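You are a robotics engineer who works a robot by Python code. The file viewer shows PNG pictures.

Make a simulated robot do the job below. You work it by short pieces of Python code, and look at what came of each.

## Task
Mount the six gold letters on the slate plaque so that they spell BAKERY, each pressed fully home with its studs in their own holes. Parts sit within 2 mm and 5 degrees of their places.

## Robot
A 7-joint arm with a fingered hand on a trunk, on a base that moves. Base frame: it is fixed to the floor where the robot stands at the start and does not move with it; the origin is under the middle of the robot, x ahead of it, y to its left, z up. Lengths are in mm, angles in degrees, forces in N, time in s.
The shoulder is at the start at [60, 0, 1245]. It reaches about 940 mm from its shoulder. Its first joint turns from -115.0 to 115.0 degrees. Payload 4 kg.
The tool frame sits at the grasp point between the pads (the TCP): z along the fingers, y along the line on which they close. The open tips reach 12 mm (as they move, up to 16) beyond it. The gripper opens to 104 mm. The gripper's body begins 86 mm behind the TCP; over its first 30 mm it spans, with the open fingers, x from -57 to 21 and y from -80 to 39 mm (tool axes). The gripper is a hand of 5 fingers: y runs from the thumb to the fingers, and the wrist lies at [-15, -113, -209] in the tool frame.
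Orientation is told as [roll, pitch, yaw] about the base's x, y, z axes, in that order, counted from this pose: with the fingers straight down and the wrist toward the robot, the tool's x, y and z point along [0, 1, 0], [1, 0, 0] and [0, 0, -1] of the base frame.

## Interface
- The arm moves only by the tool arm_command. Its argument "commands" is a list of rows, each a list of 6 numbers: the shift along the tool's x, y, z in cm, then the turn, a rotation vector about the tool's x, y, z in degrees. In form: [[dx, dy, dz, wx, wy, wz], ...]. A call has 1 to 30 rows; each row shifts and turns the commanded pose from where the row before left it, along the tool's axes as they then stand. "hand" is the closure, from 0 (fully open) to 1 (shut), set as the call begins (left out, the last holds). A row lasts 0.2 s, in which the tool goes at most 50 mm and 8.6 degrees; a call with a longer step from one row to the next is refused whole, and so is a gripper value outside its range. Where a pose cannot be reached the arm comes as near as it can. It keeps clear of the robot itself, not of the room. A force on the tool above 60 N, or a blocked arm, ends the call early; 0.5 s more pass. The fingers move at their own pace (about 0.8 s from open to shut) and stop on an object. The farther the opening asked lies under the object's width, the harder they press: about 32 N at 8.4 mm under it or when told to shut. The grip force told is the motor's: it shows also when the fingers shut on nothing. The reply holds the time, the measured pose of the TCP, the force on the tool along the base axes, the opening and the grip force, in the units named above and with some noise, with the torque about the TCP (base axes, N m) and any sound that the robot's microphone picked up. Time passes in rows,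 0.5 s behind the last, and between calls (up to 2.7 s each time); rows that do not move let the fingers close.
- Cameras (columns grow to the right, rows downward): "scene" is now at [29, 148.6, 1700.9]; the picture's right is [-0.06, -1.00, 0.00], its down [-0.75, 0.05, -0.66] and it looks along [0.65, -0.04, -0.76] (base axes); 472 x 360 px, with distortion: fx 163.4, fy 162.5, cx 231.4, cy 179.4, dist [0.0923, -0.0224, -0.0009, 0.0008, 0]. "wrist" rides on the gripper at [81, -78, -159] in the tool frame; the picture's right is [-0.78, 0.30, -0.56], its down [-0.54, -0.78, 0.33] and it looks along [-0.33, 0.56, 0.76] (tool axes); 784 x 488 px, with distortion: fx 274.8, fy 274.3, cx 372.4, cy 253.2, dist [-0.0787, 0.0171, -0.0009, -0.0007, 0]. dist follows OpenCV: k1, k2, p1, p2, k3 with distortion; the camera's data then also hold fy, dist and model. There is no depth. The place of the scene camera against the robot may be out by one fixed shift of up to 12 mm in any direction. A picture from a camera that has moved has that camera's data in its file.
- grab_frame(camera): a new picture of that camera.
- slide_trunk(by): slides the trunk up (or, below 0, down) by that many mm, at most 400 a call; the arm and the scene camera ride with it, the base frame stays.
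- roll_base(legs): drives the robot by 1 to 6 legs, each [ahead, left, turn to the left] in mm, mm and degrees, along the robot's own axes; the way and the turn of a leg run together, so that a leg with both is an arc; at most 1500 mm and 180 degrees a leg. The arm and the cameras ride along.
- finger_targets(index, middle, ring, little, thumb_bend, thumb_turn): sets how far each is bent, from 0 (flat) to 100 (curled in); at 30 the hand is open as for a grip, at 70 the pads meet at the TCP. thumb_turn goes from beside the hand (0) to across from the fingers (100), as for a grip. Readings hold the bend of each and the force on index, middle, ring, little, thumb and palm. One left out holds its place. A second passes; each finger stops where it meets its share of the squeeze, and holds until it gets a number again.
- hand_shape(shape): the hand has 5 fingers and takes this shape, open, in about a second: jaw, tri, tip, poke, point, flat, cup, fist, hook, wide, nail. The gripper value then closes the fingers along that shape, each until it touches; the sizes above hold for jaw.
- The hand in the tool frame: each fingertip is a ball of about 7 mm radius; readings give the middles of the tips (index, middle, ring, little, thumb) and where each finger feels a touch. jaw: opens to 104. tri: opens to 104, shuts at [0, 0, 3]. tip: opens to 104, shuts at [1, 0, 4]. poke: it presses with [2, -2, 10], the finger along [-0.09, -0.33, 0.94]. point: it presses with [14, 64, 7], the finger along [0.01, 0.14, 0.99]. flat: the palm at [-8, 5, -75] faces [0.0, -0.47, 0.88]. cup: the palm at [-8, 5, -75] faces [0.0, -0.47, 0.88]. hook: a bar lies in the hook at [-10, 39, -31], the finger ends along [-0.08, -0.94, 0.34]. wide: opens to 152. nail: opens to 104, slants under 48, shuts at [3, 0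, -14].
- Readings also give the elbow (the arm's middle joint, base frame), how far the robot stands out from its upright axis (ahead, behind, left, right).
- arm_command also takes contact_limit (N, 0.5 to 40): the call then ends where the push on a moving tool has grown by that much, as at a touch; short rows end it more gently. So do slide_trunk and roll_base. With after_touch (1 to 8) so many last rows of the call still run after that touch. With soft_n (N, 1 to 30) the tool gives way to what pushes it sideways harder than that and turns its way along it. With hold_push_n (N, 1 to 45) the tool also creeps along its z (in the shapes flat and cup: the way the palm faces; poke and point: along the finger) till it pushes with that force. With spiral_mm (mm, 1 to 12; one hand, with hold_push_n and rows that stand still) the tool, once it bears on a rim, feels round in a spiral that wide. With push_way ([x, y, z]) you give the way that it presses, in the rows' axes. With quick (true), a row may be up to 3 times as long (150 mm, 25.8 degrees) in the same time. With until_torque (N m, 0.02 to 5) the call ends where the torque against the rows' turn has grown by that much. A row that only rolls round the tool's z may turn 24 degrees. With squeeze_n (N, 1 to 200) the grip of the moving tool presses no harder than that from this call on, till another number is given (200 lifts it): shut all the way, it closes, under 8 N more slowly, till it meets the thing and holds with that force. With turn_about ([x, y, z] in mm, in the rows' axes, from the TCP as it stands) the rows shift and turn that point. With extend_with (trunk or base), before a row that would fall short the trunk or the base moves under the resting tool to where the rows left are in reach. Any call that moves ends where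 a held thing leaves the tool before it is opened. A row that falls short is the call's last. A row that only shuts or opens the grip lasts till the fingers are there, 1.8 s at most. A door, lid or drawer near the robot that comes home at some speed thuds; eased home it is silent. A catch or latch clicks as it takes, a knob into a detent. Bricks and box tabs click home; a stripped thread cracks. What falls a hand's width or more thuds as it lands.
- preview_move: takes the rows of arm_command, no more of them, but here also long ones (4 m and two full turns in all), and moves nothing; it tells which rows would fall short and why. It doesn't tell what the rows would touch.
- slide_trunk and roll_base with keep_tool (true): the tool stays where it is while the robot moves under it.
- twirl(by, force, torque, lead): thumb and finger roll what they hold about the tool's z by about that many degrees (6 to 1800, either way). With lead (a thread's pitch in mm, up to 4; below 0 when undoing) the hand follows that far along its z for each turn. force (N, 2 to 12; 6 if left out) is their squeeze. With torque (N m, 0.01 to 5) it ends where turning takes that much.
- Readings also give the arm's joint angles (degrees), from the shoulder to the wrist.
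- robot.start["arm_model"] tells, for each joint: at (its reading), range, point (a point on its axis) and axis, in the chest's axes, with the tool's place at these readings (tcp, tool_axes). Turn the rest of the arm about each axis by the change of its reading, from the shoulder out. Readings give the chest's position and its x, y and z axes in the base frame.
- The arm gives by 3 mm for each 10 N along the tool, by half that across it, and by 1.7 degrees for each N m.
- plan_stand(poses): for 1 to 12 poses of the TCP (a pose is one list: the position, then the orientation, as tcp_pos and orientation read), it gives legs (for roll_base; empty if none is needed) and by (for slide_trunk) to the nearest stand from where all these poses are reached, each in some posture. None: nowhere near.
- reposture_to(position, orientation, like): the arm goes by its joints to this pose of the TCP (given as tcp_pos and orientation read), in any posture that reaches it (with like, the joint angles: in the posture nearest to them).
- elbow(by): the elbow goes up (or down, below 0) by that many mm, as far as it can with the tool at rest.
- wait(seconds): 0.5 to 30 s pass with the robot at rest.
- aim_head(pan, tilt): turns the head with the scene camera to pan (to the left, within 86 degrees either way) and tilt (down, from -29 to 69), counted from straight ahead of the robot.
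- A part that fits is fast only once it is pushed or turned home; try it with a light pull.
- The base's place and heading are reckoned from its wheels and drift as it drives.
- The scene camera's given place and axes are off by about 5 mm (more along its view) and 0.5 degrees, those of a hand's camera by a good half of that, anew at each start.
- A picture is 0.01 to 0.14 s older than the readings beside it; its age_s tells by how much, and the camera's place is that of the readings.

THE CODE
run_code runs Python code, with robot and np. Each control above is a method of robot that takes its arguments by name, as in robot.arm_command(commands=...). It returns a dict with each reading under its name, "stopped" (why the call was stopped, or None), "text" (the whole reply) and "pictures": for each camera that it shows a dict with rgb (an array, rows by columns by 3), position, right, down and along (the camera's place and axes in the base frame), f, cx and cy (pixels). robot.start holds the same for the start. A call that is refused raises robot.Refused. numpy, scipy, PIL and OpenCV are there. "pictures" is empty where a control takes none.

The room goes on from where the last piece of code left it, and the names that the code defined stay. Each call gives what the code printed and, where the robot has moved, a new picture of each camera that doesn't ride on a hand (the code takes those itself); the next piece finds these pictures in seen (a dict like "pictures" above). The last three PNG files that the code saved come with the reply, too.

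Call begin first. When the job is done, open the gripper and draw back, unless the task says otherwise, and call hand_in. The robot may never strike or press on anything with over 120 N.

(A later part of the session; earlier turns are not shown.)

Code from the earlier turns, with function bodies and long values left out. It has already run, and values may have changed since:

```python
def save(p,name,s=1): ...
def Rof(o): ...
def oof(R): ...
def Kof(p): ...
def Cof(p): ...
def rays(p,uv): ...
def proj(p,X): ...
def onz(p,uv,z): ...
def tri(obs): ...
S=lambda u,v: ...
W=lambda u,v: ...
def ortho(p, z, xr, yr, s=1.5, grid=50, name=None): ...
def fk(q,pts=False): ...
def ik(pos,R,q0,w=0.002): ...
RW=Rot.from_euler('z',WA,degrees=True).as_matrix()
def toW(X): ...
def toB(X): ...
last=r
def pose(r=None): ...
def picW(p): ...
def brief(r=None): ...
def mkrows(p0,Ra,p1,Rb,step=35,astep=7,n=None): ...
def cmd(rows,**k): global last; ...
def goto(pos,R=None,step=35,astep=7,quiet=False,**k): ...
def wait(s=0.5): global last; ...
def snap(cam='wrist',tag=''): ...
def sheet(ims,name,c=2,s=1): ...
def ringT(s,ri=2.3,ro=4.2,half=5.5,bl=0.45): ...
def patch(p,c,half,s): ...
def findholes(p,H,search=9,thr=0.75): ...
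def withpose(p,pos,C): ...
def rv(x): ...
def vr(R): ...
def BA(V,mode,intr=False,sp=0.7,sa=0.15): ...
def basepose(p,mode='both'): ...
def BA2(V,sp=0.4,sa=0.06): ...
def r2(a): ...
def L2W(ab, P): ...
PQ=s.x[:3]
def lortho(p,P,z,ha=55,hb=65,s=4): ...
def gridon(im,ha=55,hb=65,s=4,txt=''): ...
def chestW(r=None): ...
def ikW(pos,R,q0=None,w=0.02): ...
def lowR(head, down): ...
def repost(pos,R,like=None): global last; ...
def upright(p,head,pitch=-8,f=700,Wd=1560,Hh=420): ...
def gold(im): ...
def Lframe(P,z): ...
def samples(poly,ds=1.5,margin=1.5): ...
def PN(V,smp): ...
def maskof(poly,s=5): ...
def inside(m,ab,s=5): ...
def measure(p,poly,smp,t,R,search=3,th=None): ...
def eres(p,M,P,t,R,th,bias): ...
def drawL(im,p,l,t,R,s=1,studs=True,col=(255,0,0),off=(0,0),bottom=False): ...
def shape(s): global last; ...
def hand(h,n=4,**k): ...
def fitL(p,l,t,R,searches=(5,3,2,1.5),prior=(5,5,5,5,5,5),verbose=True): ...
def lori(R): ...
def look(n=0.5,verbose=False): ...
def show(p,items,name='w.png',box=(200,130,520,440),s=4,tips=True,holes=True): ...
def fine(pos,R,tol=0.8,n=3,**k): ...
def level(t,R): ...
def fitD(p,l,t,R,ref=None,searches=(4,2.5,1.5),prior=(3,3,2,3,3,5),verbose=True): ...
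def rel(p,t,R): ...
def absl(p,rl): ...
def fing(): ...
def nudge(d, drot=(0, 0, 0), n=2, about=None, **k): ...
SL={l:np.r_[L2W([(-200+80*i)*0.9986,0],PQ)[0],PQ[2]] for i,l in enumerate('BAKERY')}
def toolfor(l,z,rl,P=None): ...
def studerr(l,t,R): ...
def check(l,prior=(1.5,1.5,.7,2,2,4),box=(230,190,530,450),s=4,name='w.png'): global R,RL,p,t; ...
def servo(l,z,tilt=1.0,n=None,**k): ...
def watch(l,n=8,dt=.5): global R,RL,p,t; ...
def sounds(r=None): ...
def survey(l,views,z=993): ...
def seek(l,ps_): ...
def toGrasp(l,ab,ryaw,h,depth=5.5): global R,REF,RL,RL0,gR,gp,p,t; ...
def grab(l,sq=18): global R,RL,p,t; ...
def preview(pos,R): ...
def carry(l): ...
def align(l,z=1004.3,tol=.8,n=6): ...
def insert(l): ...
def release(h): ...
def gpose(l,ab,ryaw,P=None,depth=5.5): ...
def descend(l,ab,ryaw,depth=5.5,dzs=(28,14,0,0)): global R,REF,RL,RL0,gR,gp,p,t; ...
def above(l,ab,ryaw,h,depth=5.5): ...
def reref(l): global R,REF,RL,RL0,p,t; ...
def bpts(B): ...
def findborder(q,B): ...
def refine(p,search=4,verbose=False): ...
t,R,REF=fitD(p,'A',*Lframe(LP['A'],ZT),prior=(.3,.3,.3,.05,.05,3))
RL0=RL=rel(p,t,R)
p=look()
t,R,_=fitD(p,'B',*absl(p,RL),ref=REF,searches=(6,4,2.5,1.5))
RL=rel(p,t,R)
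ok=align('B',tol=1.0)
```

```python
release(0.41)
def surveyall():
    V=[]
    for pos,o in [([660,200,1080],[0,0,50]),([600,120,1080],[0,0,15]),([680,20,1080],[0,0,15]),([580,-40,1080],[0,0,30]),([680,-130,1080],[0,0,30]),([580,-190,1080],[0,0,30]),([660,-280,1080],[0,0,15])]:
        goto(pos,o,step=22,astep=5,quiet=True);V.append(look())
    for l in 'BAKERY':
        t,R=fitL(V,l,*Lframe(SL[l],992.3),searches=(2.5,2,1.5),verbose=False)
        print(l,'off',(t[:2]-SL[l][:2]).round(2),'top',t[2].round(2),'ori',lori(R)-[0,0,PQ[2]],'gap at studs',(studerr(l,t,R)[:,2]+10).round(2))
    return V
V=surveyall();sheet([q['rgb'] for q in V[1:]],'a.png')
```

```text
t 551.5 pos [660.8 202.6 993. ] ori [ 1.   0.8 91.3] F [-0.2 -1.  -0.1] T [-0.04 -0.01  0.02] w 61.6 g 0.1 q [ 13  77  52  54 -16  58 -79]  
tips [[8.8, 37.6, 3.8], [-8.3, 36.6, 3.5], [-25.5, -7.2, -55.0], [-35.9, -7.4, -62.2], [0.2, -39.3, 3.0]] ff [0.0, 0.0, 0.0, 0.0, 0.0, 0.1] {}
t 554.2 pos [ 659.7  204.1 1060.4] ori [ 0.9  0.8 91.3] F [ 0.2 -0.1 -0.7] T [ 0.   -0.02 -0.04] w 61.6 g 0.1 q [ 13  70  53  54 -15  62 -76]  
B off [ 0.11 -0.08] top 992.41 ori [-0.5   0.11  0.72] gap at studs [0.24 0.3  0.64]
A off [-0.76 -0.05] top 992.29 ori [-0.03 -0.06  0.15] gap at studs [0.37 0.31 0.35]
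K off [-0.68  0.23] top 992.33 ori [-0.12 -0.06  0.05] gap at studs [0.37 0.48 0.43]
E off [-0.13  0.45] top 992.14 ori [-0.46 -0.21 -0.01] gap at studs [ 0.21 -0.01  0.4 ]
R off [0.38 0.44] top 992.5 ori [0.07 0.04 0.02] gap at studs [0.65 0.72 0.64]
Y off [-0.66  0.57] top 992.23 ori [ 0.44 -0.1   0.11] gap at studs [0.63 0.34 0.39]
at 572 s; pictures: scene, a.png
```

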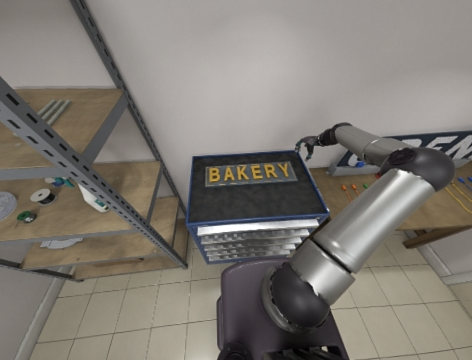

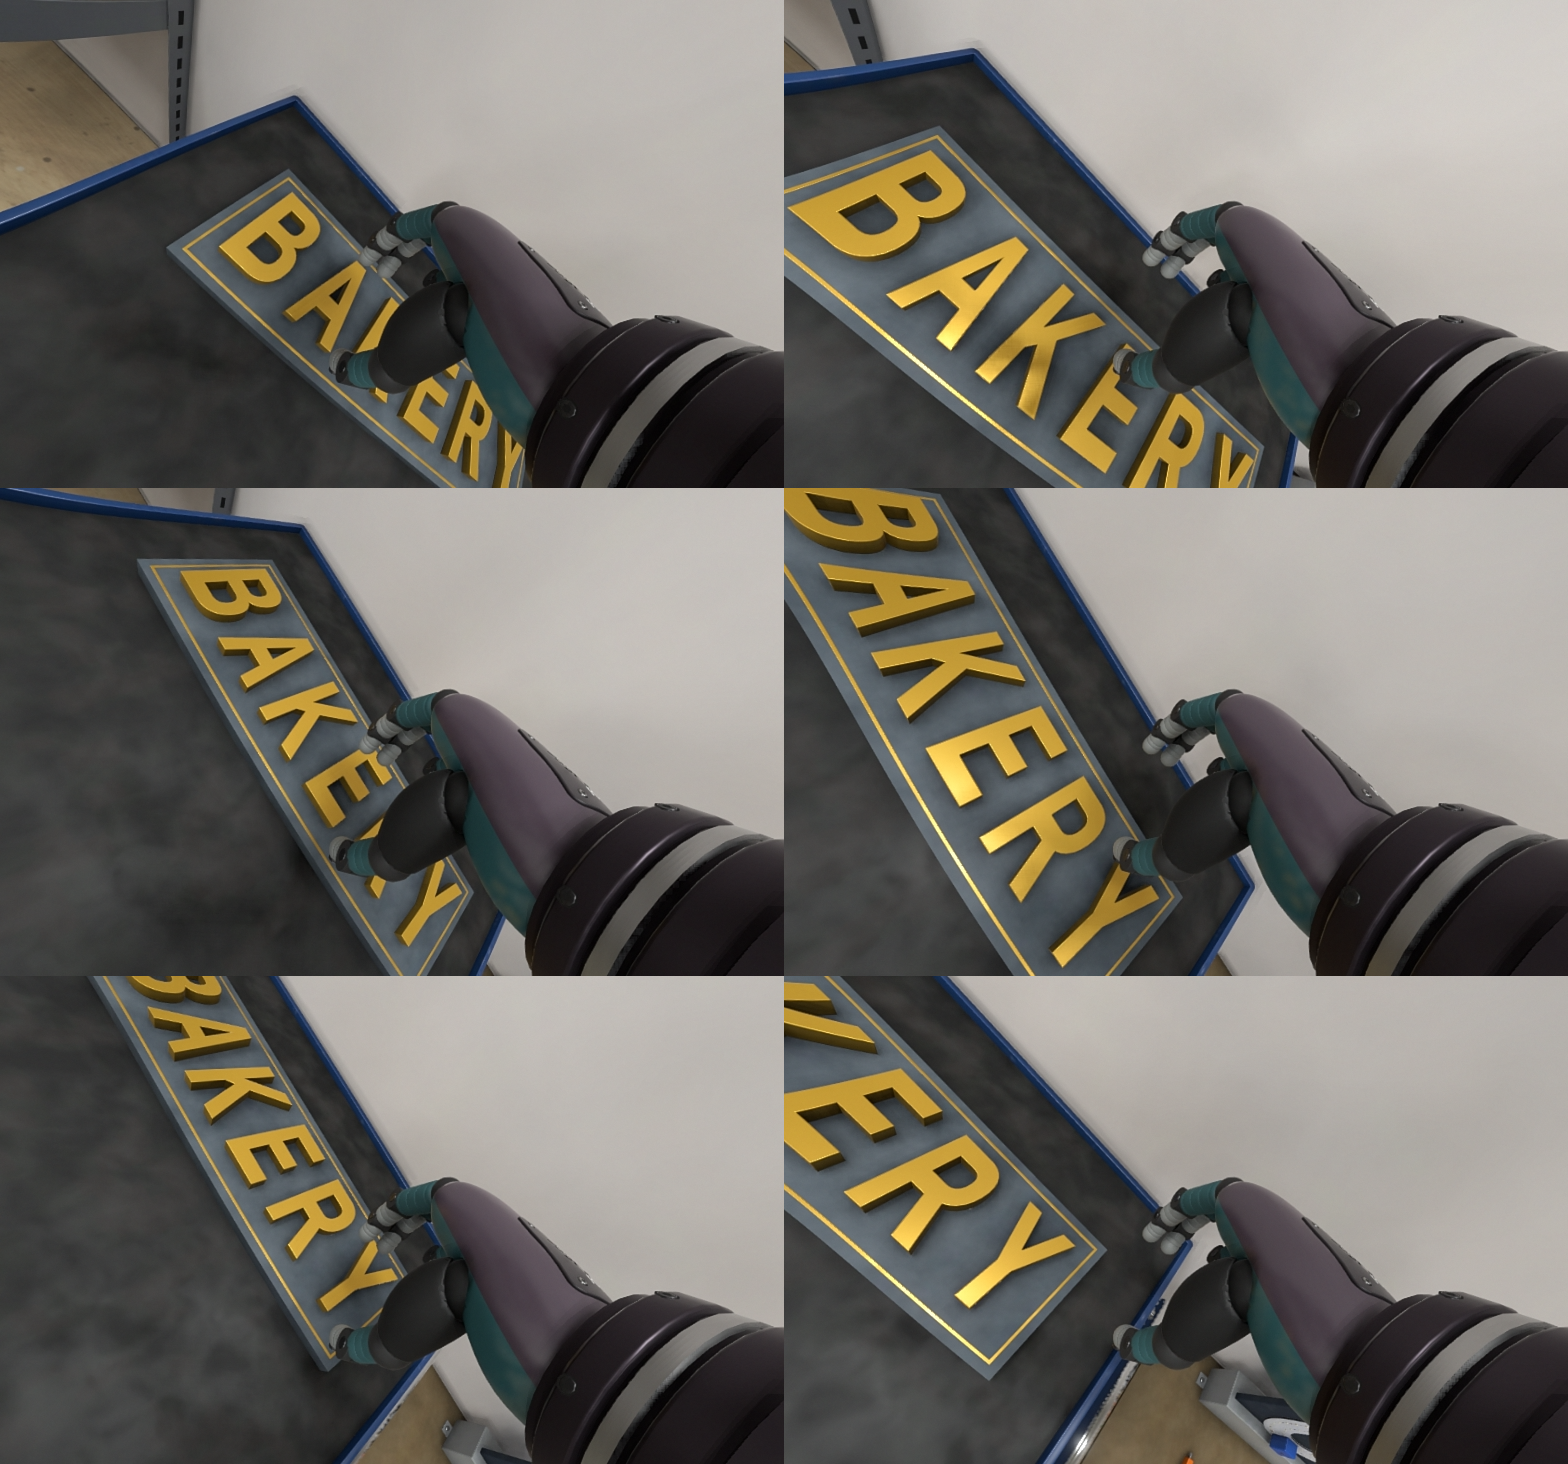

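```python
goto([600,-200,1080],[0,0,30],step=22,astep=5);shape('poke');wait(1);fing()
PR=Rof([0,0,30])
def tipW(p):
    return p['T']+p['RT']@np.array(last['fingertips'][0])
def press(l,ab,F=18,verbose=False):
    xy=L2W(ab,SL[l])[0];c=np.array([2,3,4.2])
    tg=np.r_[xy,992+7+14]-PR@c
    goto(tg,PR,step=12,quiet=True)
    for i in range(2):
        p=look();d=tg-p['T']
        if np.linalg.norm(d[:2])<1.2:break
        nudge([*(d[:2]*.7),0])
    nudge([0,0,-(p['T'][2]-tg[2])-18],n=12,contact_limit=4);sounds()
    log=[]
    for i in range(14):
        p=look();f=np.array(last['mean force'])@RW;tp=tipW(p);log.append((round(float(f[2]),1),round(float(tp[2]-7),1)))
        if f[2]>F:break
        nudge([0,0,-min(2.5,max(1,(F+1-f[2])*.35))],n=2,contact_limit=F+5);sounds()
    ab_=(tp-Lframe(SL[l],992)[0])@Lframe(SL[l],992)[1]
    print(l,ab,'tip at',ab_[:2].round(1),'F',f.round(1),log,[x for x in last['touch'] if x] if 'touch' in last else '')
    if verbose:show(p,[],holes=False)
    nudge([0,0,26],n=4);sounds()
press('Y',(0,0),verbose=True)
```

```text
t 573.5 pos [ 599.  -200.1 1080.9] ori [-0.2 -0.2 30.1] F [-0.3  0.9 -0.2] T [ 0.03 -0.    0.02] w 61.7 g 0.0 q [ 62  54  49  84  -8  36 -59]  
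tips [[3.7, 0.0, 2.8], [-8.8, -4.1, -46.7], [-25.1, -6.5, -56.2], [-38.7, -8.0, -61.8], [6.1, -4.2, -40.9]] ff [0.0, 0.0, 0.0, 0.1, 0.0, 0.1] {}
SOUND ['heard: snap']
Y (0, 0) tip at [ 0.5 -0.8] F [-1.7  2.2 19. ] [(0.5, 993.0), (5.9, 992.9), (10.7, 992.5), (12.8, 992.5), (16.9, 992.6), (18.0, 991.8), (19.0, 993.3)] [[4.8, 3.0, 10.4]]
at 591 s; pictures: scene, w.png
```

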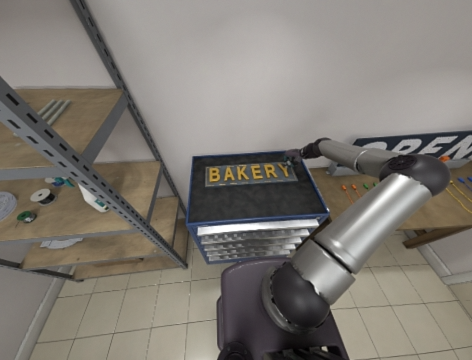

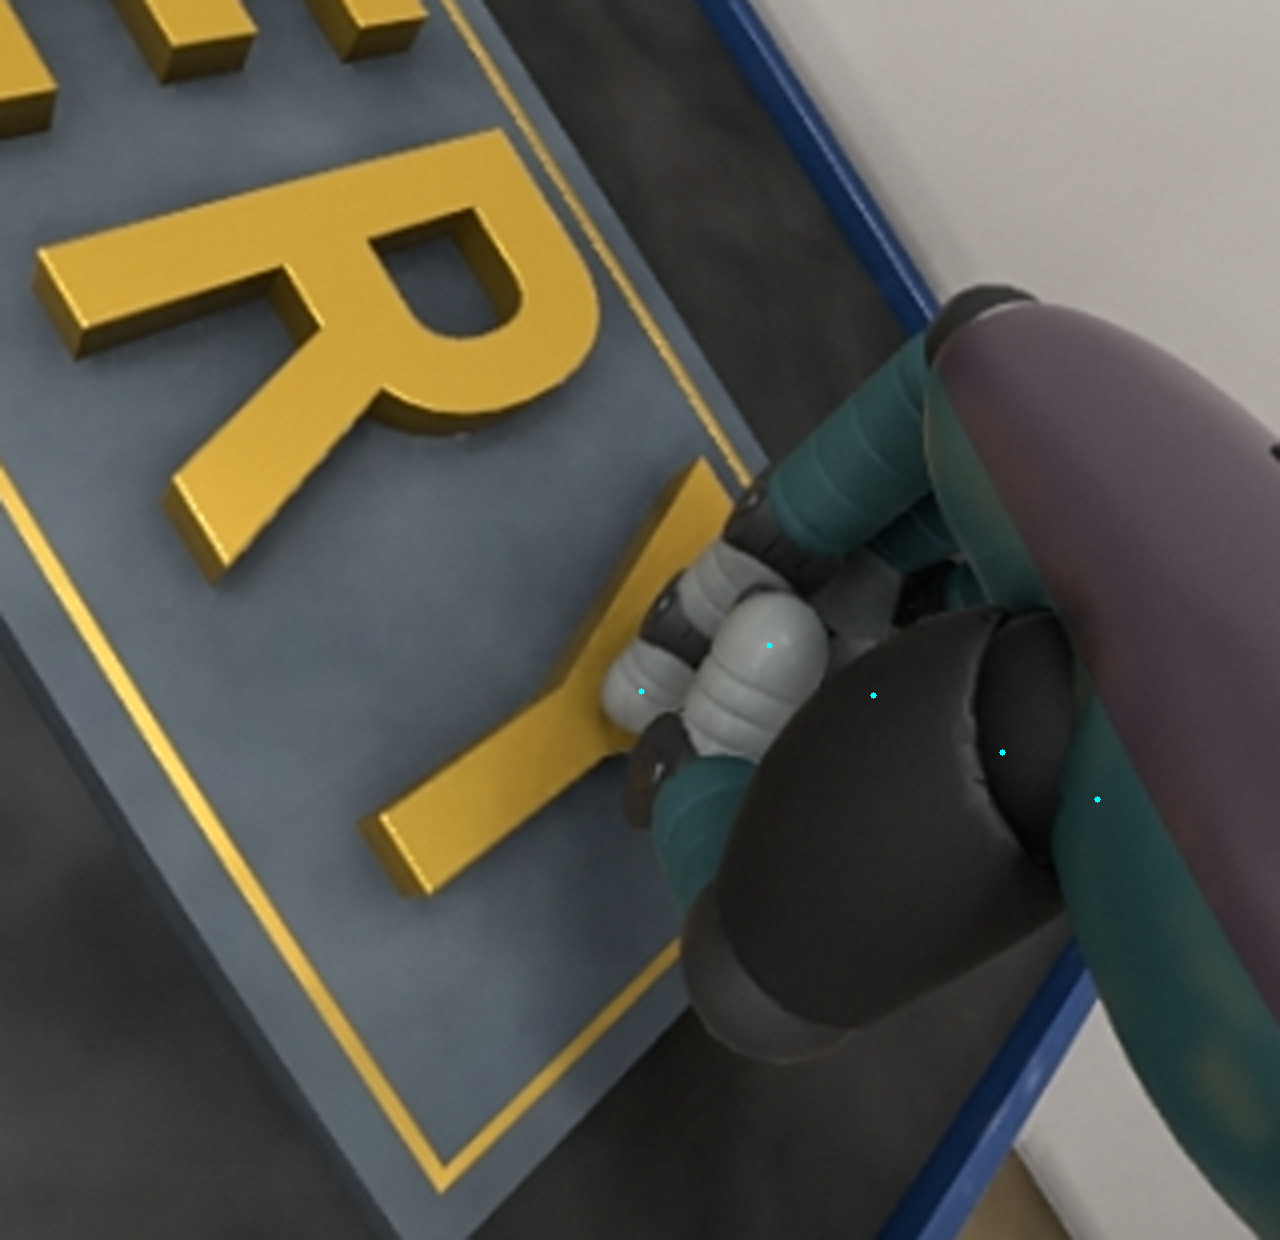

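```python
def sounds(r=None):
    r=r or last
    if r.get('heard') or 'heard' in r['text']:print('SOUND',r.get('heard'),'t',r['t'],'Fz',r['ft_force'][2])
_wait=wait
def wait(s=.5):
    r=_wait(s);sounds();return r
for l,ab in(('R',(-7,-3)),('E',(-8,0)),('K',(-5,4)),('A',(0,-15)),('B',(-3,3))):
    press(l,ab)
```

```text
SOUND snap t 598.5 Fz 0.4
R (-7, -3) tip at [-5.2 -6.6] F [-5.   2.1 19.5] [(0.1, 993.3), (4.0, 993.5), (9.5, 992.5), (14.0, 992.9), (16.0, 991.7), (19.5, 991.7)] [[5.3, 2.0, 11.0]]
SOUND snap t 613.5 Fz 0.9
E (-8, 0) tip at [-7.9 -2.7] F [ 0.2  0.6 18.1] [(0.5, 992.8), (5.9, 993.2), (11.1, 993.3), (13.1, 992.6), (18.1, 993.0)] [[4.7, 1.2, 10.3]]
SOUND snap t 629.1 Fz 0.4
K (-5, 4) tip at [-1.4  0.2] F [-3.7 -1.7 19.9] [(0.1, 993.2), (4.3, 992.7), (8.7, 992.9), (14.1, 992.4), (16.1, 992.4), (19.9, 992.3)] [[4.9, 3.8, 9.9]]
SOUND snap t 644.5 Fz 0.2
A (0, -15) tip at [  1.2 -17.2] F [-2.8 -0.9 18. ] [(1.0, 993.6), (5.7, 992.1), (10.0, 993.2), (14.6, 993.1), (18.0, 994.0)] [[4.9, 2.0, 9.4]]
SOUND snap t 660.6 Fz 1.1
B (-3, 3) tip at [ 1.7 -8. ] F [ 0.5 -0.5 18.1] [(1.2, 994.1), (5.7, 992.9), (4.5, 993.8), (6.9, 993.2), (8.9, 993.0), (14.7, 993.6), (14.4, 993.5), (16.9, 991.3), (17.4, 992.6), (18.1, 993.3)] [[3.0, -13.1, 4.0]]
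at 675 s; pictures: scene
```

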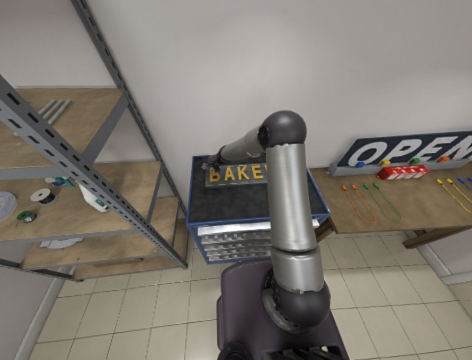

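```python
fing()
def press2(l,ab,F=11):
    xy=L2W(ab,SL[l])[0];c=np.array([3,.5,3.8])
    tg=np.r_[xy,992+7+12]-PR@c
    goto(tg,PR,step=12,quiet=True)
    for i in range(2):
        p=look();d=tg-p['T']
        if np.linalg.norm(d[:2])<1.3:break
        nudge([*(d[:2]*.7),0])
    nudge([0,0,-(p['T'][2]-tg[2])-16],n=10,contact_limit=5);sounds()
    log=[]
    for i in range(6):
        p=look();f=np.array(last['mean force'])@RW;tp=tipW(p);log.append((round(float(f[2]),1),round(float(tp[2]-7),1)))
        if f[2]>F:break
        nudge([0,0,-min(3,max(1,(F+1.5-f[2])*.4))],n=2,contact_limit=F+5);sounds()
    ab_=(tp-Lframe(SL[l],992)[0])@Lframe(SL[l],992)[1]
    print(l,ab,'tip at',ab_[:2].round(1),log)
    nudge([0,0,21],n=4);sounds()
PP={'B':[(-21,-20),(-12,39),(20.5,-16)],'A':[(-17,-27),(0,36),(11,-15)],'K':[(-21,0),(13,38),(15,-39)],'E':[(-17,-38),(-17,38),(11,0)],'R':[(-21,-36),(-20,34),(18,14)],'Y':[(-17,38),(17,38),(0,-38)]}
for l in 'BAK':
    for ab in PP[l]:press2(l,ab)
```

```text
tips [[1.6, 1.6, 3.5], [-8.8, -4.1, -46.7], [-25.1, -6.5, -56.2], [-38.7, -8.0, -61.8], [5.6, -3.2, -41.1]] ff [0.0, 0.1, 0.0, 0.0, 0.1, 0.1] {}
B (-21, -20) tip at [-19.  -23.1] [(0.8, 993.5), (5.1, 994.3), (7.9, 992.0), (10.1, 992.7), (11.3, 993.3)]
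B (-12, 39) tip at [-11.5  39.6] [(0.5, 992.3), (6.3, 993.5), (9.3, 993.6), (13.8, 992.7)]
B (20.5, -16) tip at [ 23.5 -15.5] [(1.2, 993.1), (7.6, 993.0), (10.9, 992.3), (13.5, 992.0)]
A (-17, -27) tip at [-15.3 -26.5] [(0.8, 993.2), (5.6, 992.5), (11.5, 993.1)]
A (0, 36) tip at [ 3.3 31.1] [(1.4, 994.2), (0.5, 993.2), (10.4, 993.7), (12.7, 993.2)]
A (11, -15) tip at [ 12.4 -16.2] [(-0.6, 993.2), (3.6, 993.0), (10.1, 992.9), (12.6, 993.2)]
K (-21, 0) tip at [-19.1   0.8] [(2.2, 993.4), (6.7, 993.1), (10.7, 993.4), (11.9, 992.6)]
K (13, 38) tip at [12.7 35.8] [(1.5, 993.1), (4.4, 992.8), (12.1, 992.8)]
K (15, -39) tip at [ 18.  -46.2] [(1.2, 992.5), (6.0, 993.3), (3.2, 993.6), (9.6, 993.8), (11.6, 993.2)]
at 782 s; pictures: scene
```

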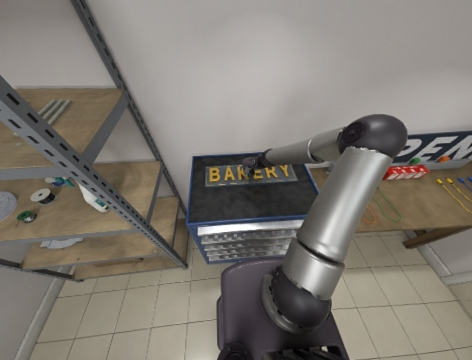

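```python
PP.update({'E':[(-19,-32),(-18,39),(9,3)],'R':[(-22,-32),(-21,36),(17,17)],'Y':[(-19,39),(17,40),(-1,-33)]})
for l in 'ERY':
    for ab in PP[l]:press2(l,ab,F=9.5)
goto([*pose()[0][:2],1085],step=15);shape('tri');hand(.5)
V=surveyall()
```

```text
E (-19, -32) tip at [-17.5 -32.2] [(1.0, 993.6), (5.8, 992.5), (11.6, 992.1)]
E (-18, 39) tip at [-15.2  29.1] [(1.3, 993.2), (7.2, 992.8), (3.7, 993.8), (7.9, 993.7), (11.8, 993.5)]
E (9, 3) tip at [10.   5.7] [(0.5, 993.1), (4.4, 993.1), (10.3, 992.9)]
R (-22, -32) tip at [-22.1 -30.5] [(0.0, 992.5), (5.3, 992.8), (10.5, 994.3)]
R (-21, 36) tip at [-20.6  35.5] [(1.4, 993.3), (6.8, 992.5), (9.4, 992.5), (11.6, 993.6)]
R (17, 17) tip at [16.2 18.6] [(0.8, 993.7), (7.6, 993.3), (9.2, 992.9), (11.7, 993.7)]
Y (-19, 39) tip at [-19.9  41.8] [(1.4, 993.3), (6.8, 993.0), (9.3, 992.8), (12.0, 993.2)]
Y (17, 40) tip at [17.7 40.1] [(0.1, 993.0), (5.1, 993.0), (8.2, 992.1), (11.4, 993.1)]
Y (-1, -33) tip at [  3.7 -40.2] [(0.9, 992.9), (3.8, 992.9), (4.5, 993.2), (8.5, 993.1), (11.4, 992.9)]
t 882.5 pos [ 605.  -203.6 1086.1] ori [ 0.   0.  29.6] F [-0.2  0.1  0.1] T [ 0.02 -0.02 -0.01] w 0.1 g 0.1 q [ 61  54  48  82  -8  37 -58]  
B off [-0.16 -0.06] top 992.74 ori [-0.67  0.17  0.74] gap at studs [0.5  0.59 1.04]
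A off [-0.37 -0.16] top 992.76 ori [ 0.03 -0.07  0.13] gap at studs [0.85 0.79 0.81]
K off [-0.13 -0.23] top 992.69 ori [0.03 0.04 0.02] gap at studs [0.78 0.73 0.82]
E off [-0.19 -0.04] top 992.35 ori [ 0.22 -0.27  0.05] gap at studs [0.69 0.39 0.43]
R off [-0.07  0.  ] top 992.47 ori [ 0.03 -0.11  0.  ] gap at studs [0.68 0.58 0.65]
Y off [-0.1   0.11] top 992.32 ori [ 0.28 -0.11  0.12] gap at studs [0.67 0.5  0.47]
at 906 s; pictures: scene
```

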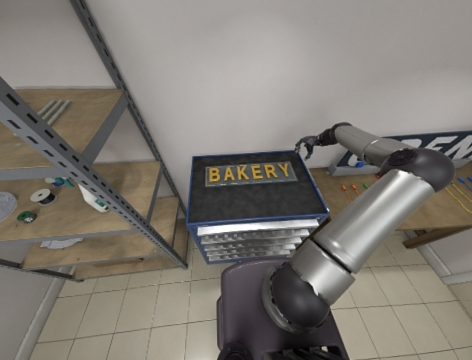

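```python
shape('jaw');hand(0.0)
goto([520,-100,1220],[0,0,30],step=22)
Rl=lowR(0,10);q,e=ikW([540,-100,1210],Rl,[0,16,-15,140,-15,-56,-80]);print(q,e)
repost([540,-100,1210],Rl,q)
goto([610,-150,1110],Rl,step=15);LOW2=[]
for y in(-190,-30,125):
    goto([610,y,1068],Rl,step=12,contact_limit=5);p=look();LOW2.append(p)
    if last['stopped']:break
goto([560,0,1200],Rl,step=18)
sheet([upright(p,0,-10,f=1000,Hh=330)['rgb'] for p in LOW2[::-1]],'a.png',1)
```

```text
t 910.7 pos [ 519.1  -98.7 1217. ] ori [-0.3  0.  30.2] F [0.3 0.3 1.2] T [ 0.02 -0.02  0.03] w 97.7 g 0.0 q [ 76  27  65 102   4  40 -52]  
[  1.26  17.83 -14.83 136.68 -19.01 -56.32 -77.33] 0.0017727967003425575
t 914.7 pos [ 540.  -100.2 1209.8] ori [-81.8   6.   53.4] F [ 0.3 -0.5  0.2] T [ 0.03 -0.    0.01] w 97.7 g 0.1 q [  2  18 -14 137 -20 -56 -77]  
t 917.0 pos [ 609.4 -148.3 1110.4] ori [-81.8   6.   53.4] F [-0.  -0.3 -0.9] T [ 0.04 -0.01 -0.03] w 97.7 g 0.1 q [  8  44 -14 121 -21 -68 -75]  
t 920.0 pos [ 611.5 -190.1 1068.9] ori [-82.2   5.8  53.3] F [0.5 0.2 0.2] T [-0.01  0.    0.01] w 97.7 g 0.1 q [ 13  53 -15 115 -25 -73 -73]  
t 928.2 pos [ 608.5  -31.3 1066.3] ori [-82.5   6.4  53.4] F [-0.3 -0.3 -0.6] T [ 0.02 -0.03 -0.01] w 97.7 g 0.0 q [ -5  51  -5 122   1 -73 -86]  
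t 936.7 pos [ 610.3  125.4 1068.1] ori [-81.5   5.9  53.4] F [0.2 0.6 0.1] T [ 0.03 -0.    0.  ] w 97.7 g 0.1 q [ -21   51    5  116   27  -69 -100]  
t 940.2 pos [ 560.5   -1.3 1201.3] ori [-82.    6.2  53.5] F [-0.1 -0.2 -0.1] T [-0.02 -0.02  0.01] w 97.7 g 0.1 q [ -8  20  -1 135   8 -55 -93]
at 940 s; pictures: scene, a.png
```

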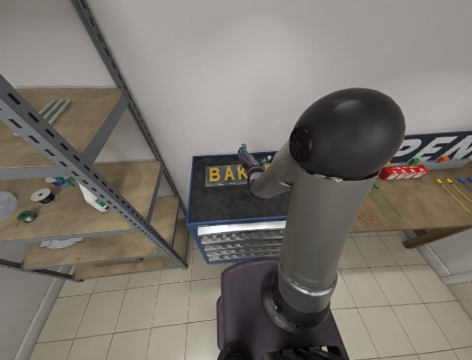

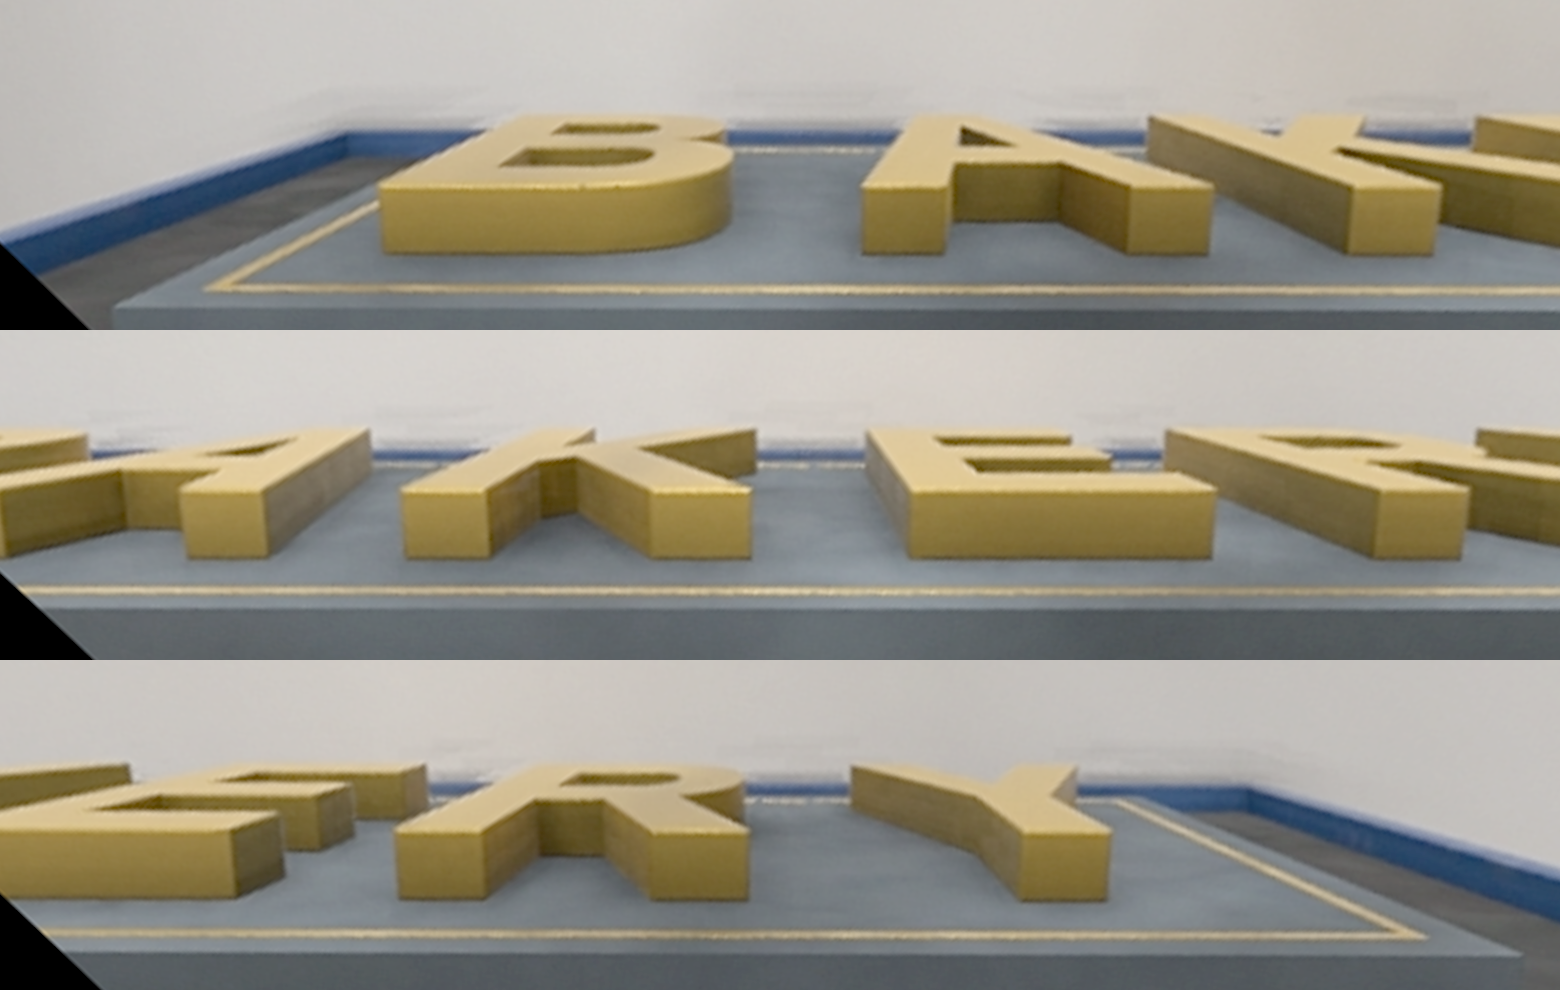

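```python
q,e=ikW([470,-160,1260],Rof([0,0,30]),[76,27,65,102,4,40,-52]);print(q,e)
repost([470,-160,1260],[0,0,30],q)
p=look(verbose=True);ortho(p,992,(340,840),(-350,350),2,grid=0,name='o.png');
```

```text
[ 93.67  24.42  72.75  99.81   9.06  51.1  -61.27] 0.0052674847087059015
t 947.1 pos [ 470.1 -158.9 1259. ] ori [ 0.1  0.  30.4] F [ 0.4 -0.5 -0.1] T [-0.01  0.    0.  ] w 97.7 g 0.0 q [ 93  24  72 100  10  52 -62]  
holes [] border [0 0 0 0] d [0. 0. 0. 0. 0. 0.] nrms 0.0
at 948 s; pictures: scene, o.png
```

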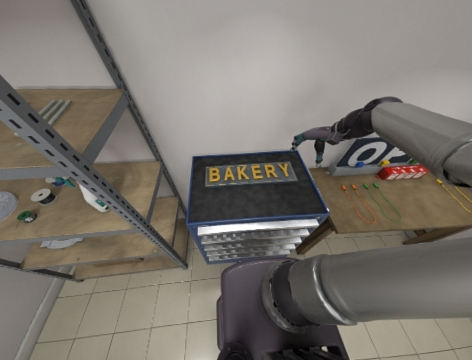

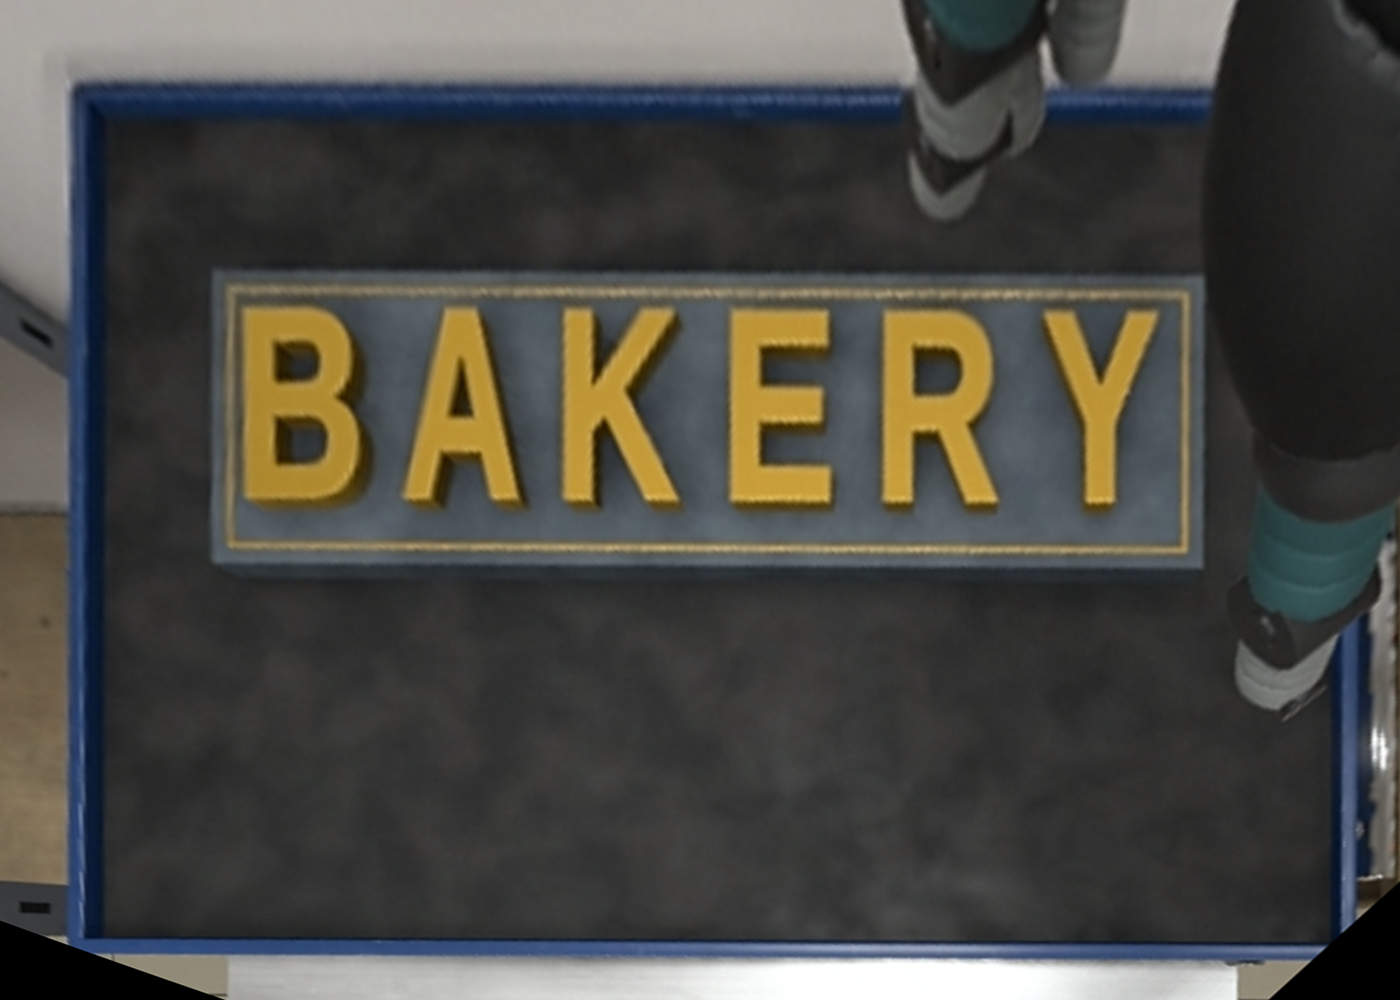

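Request:
hand_in()

```text
Handed in.
```

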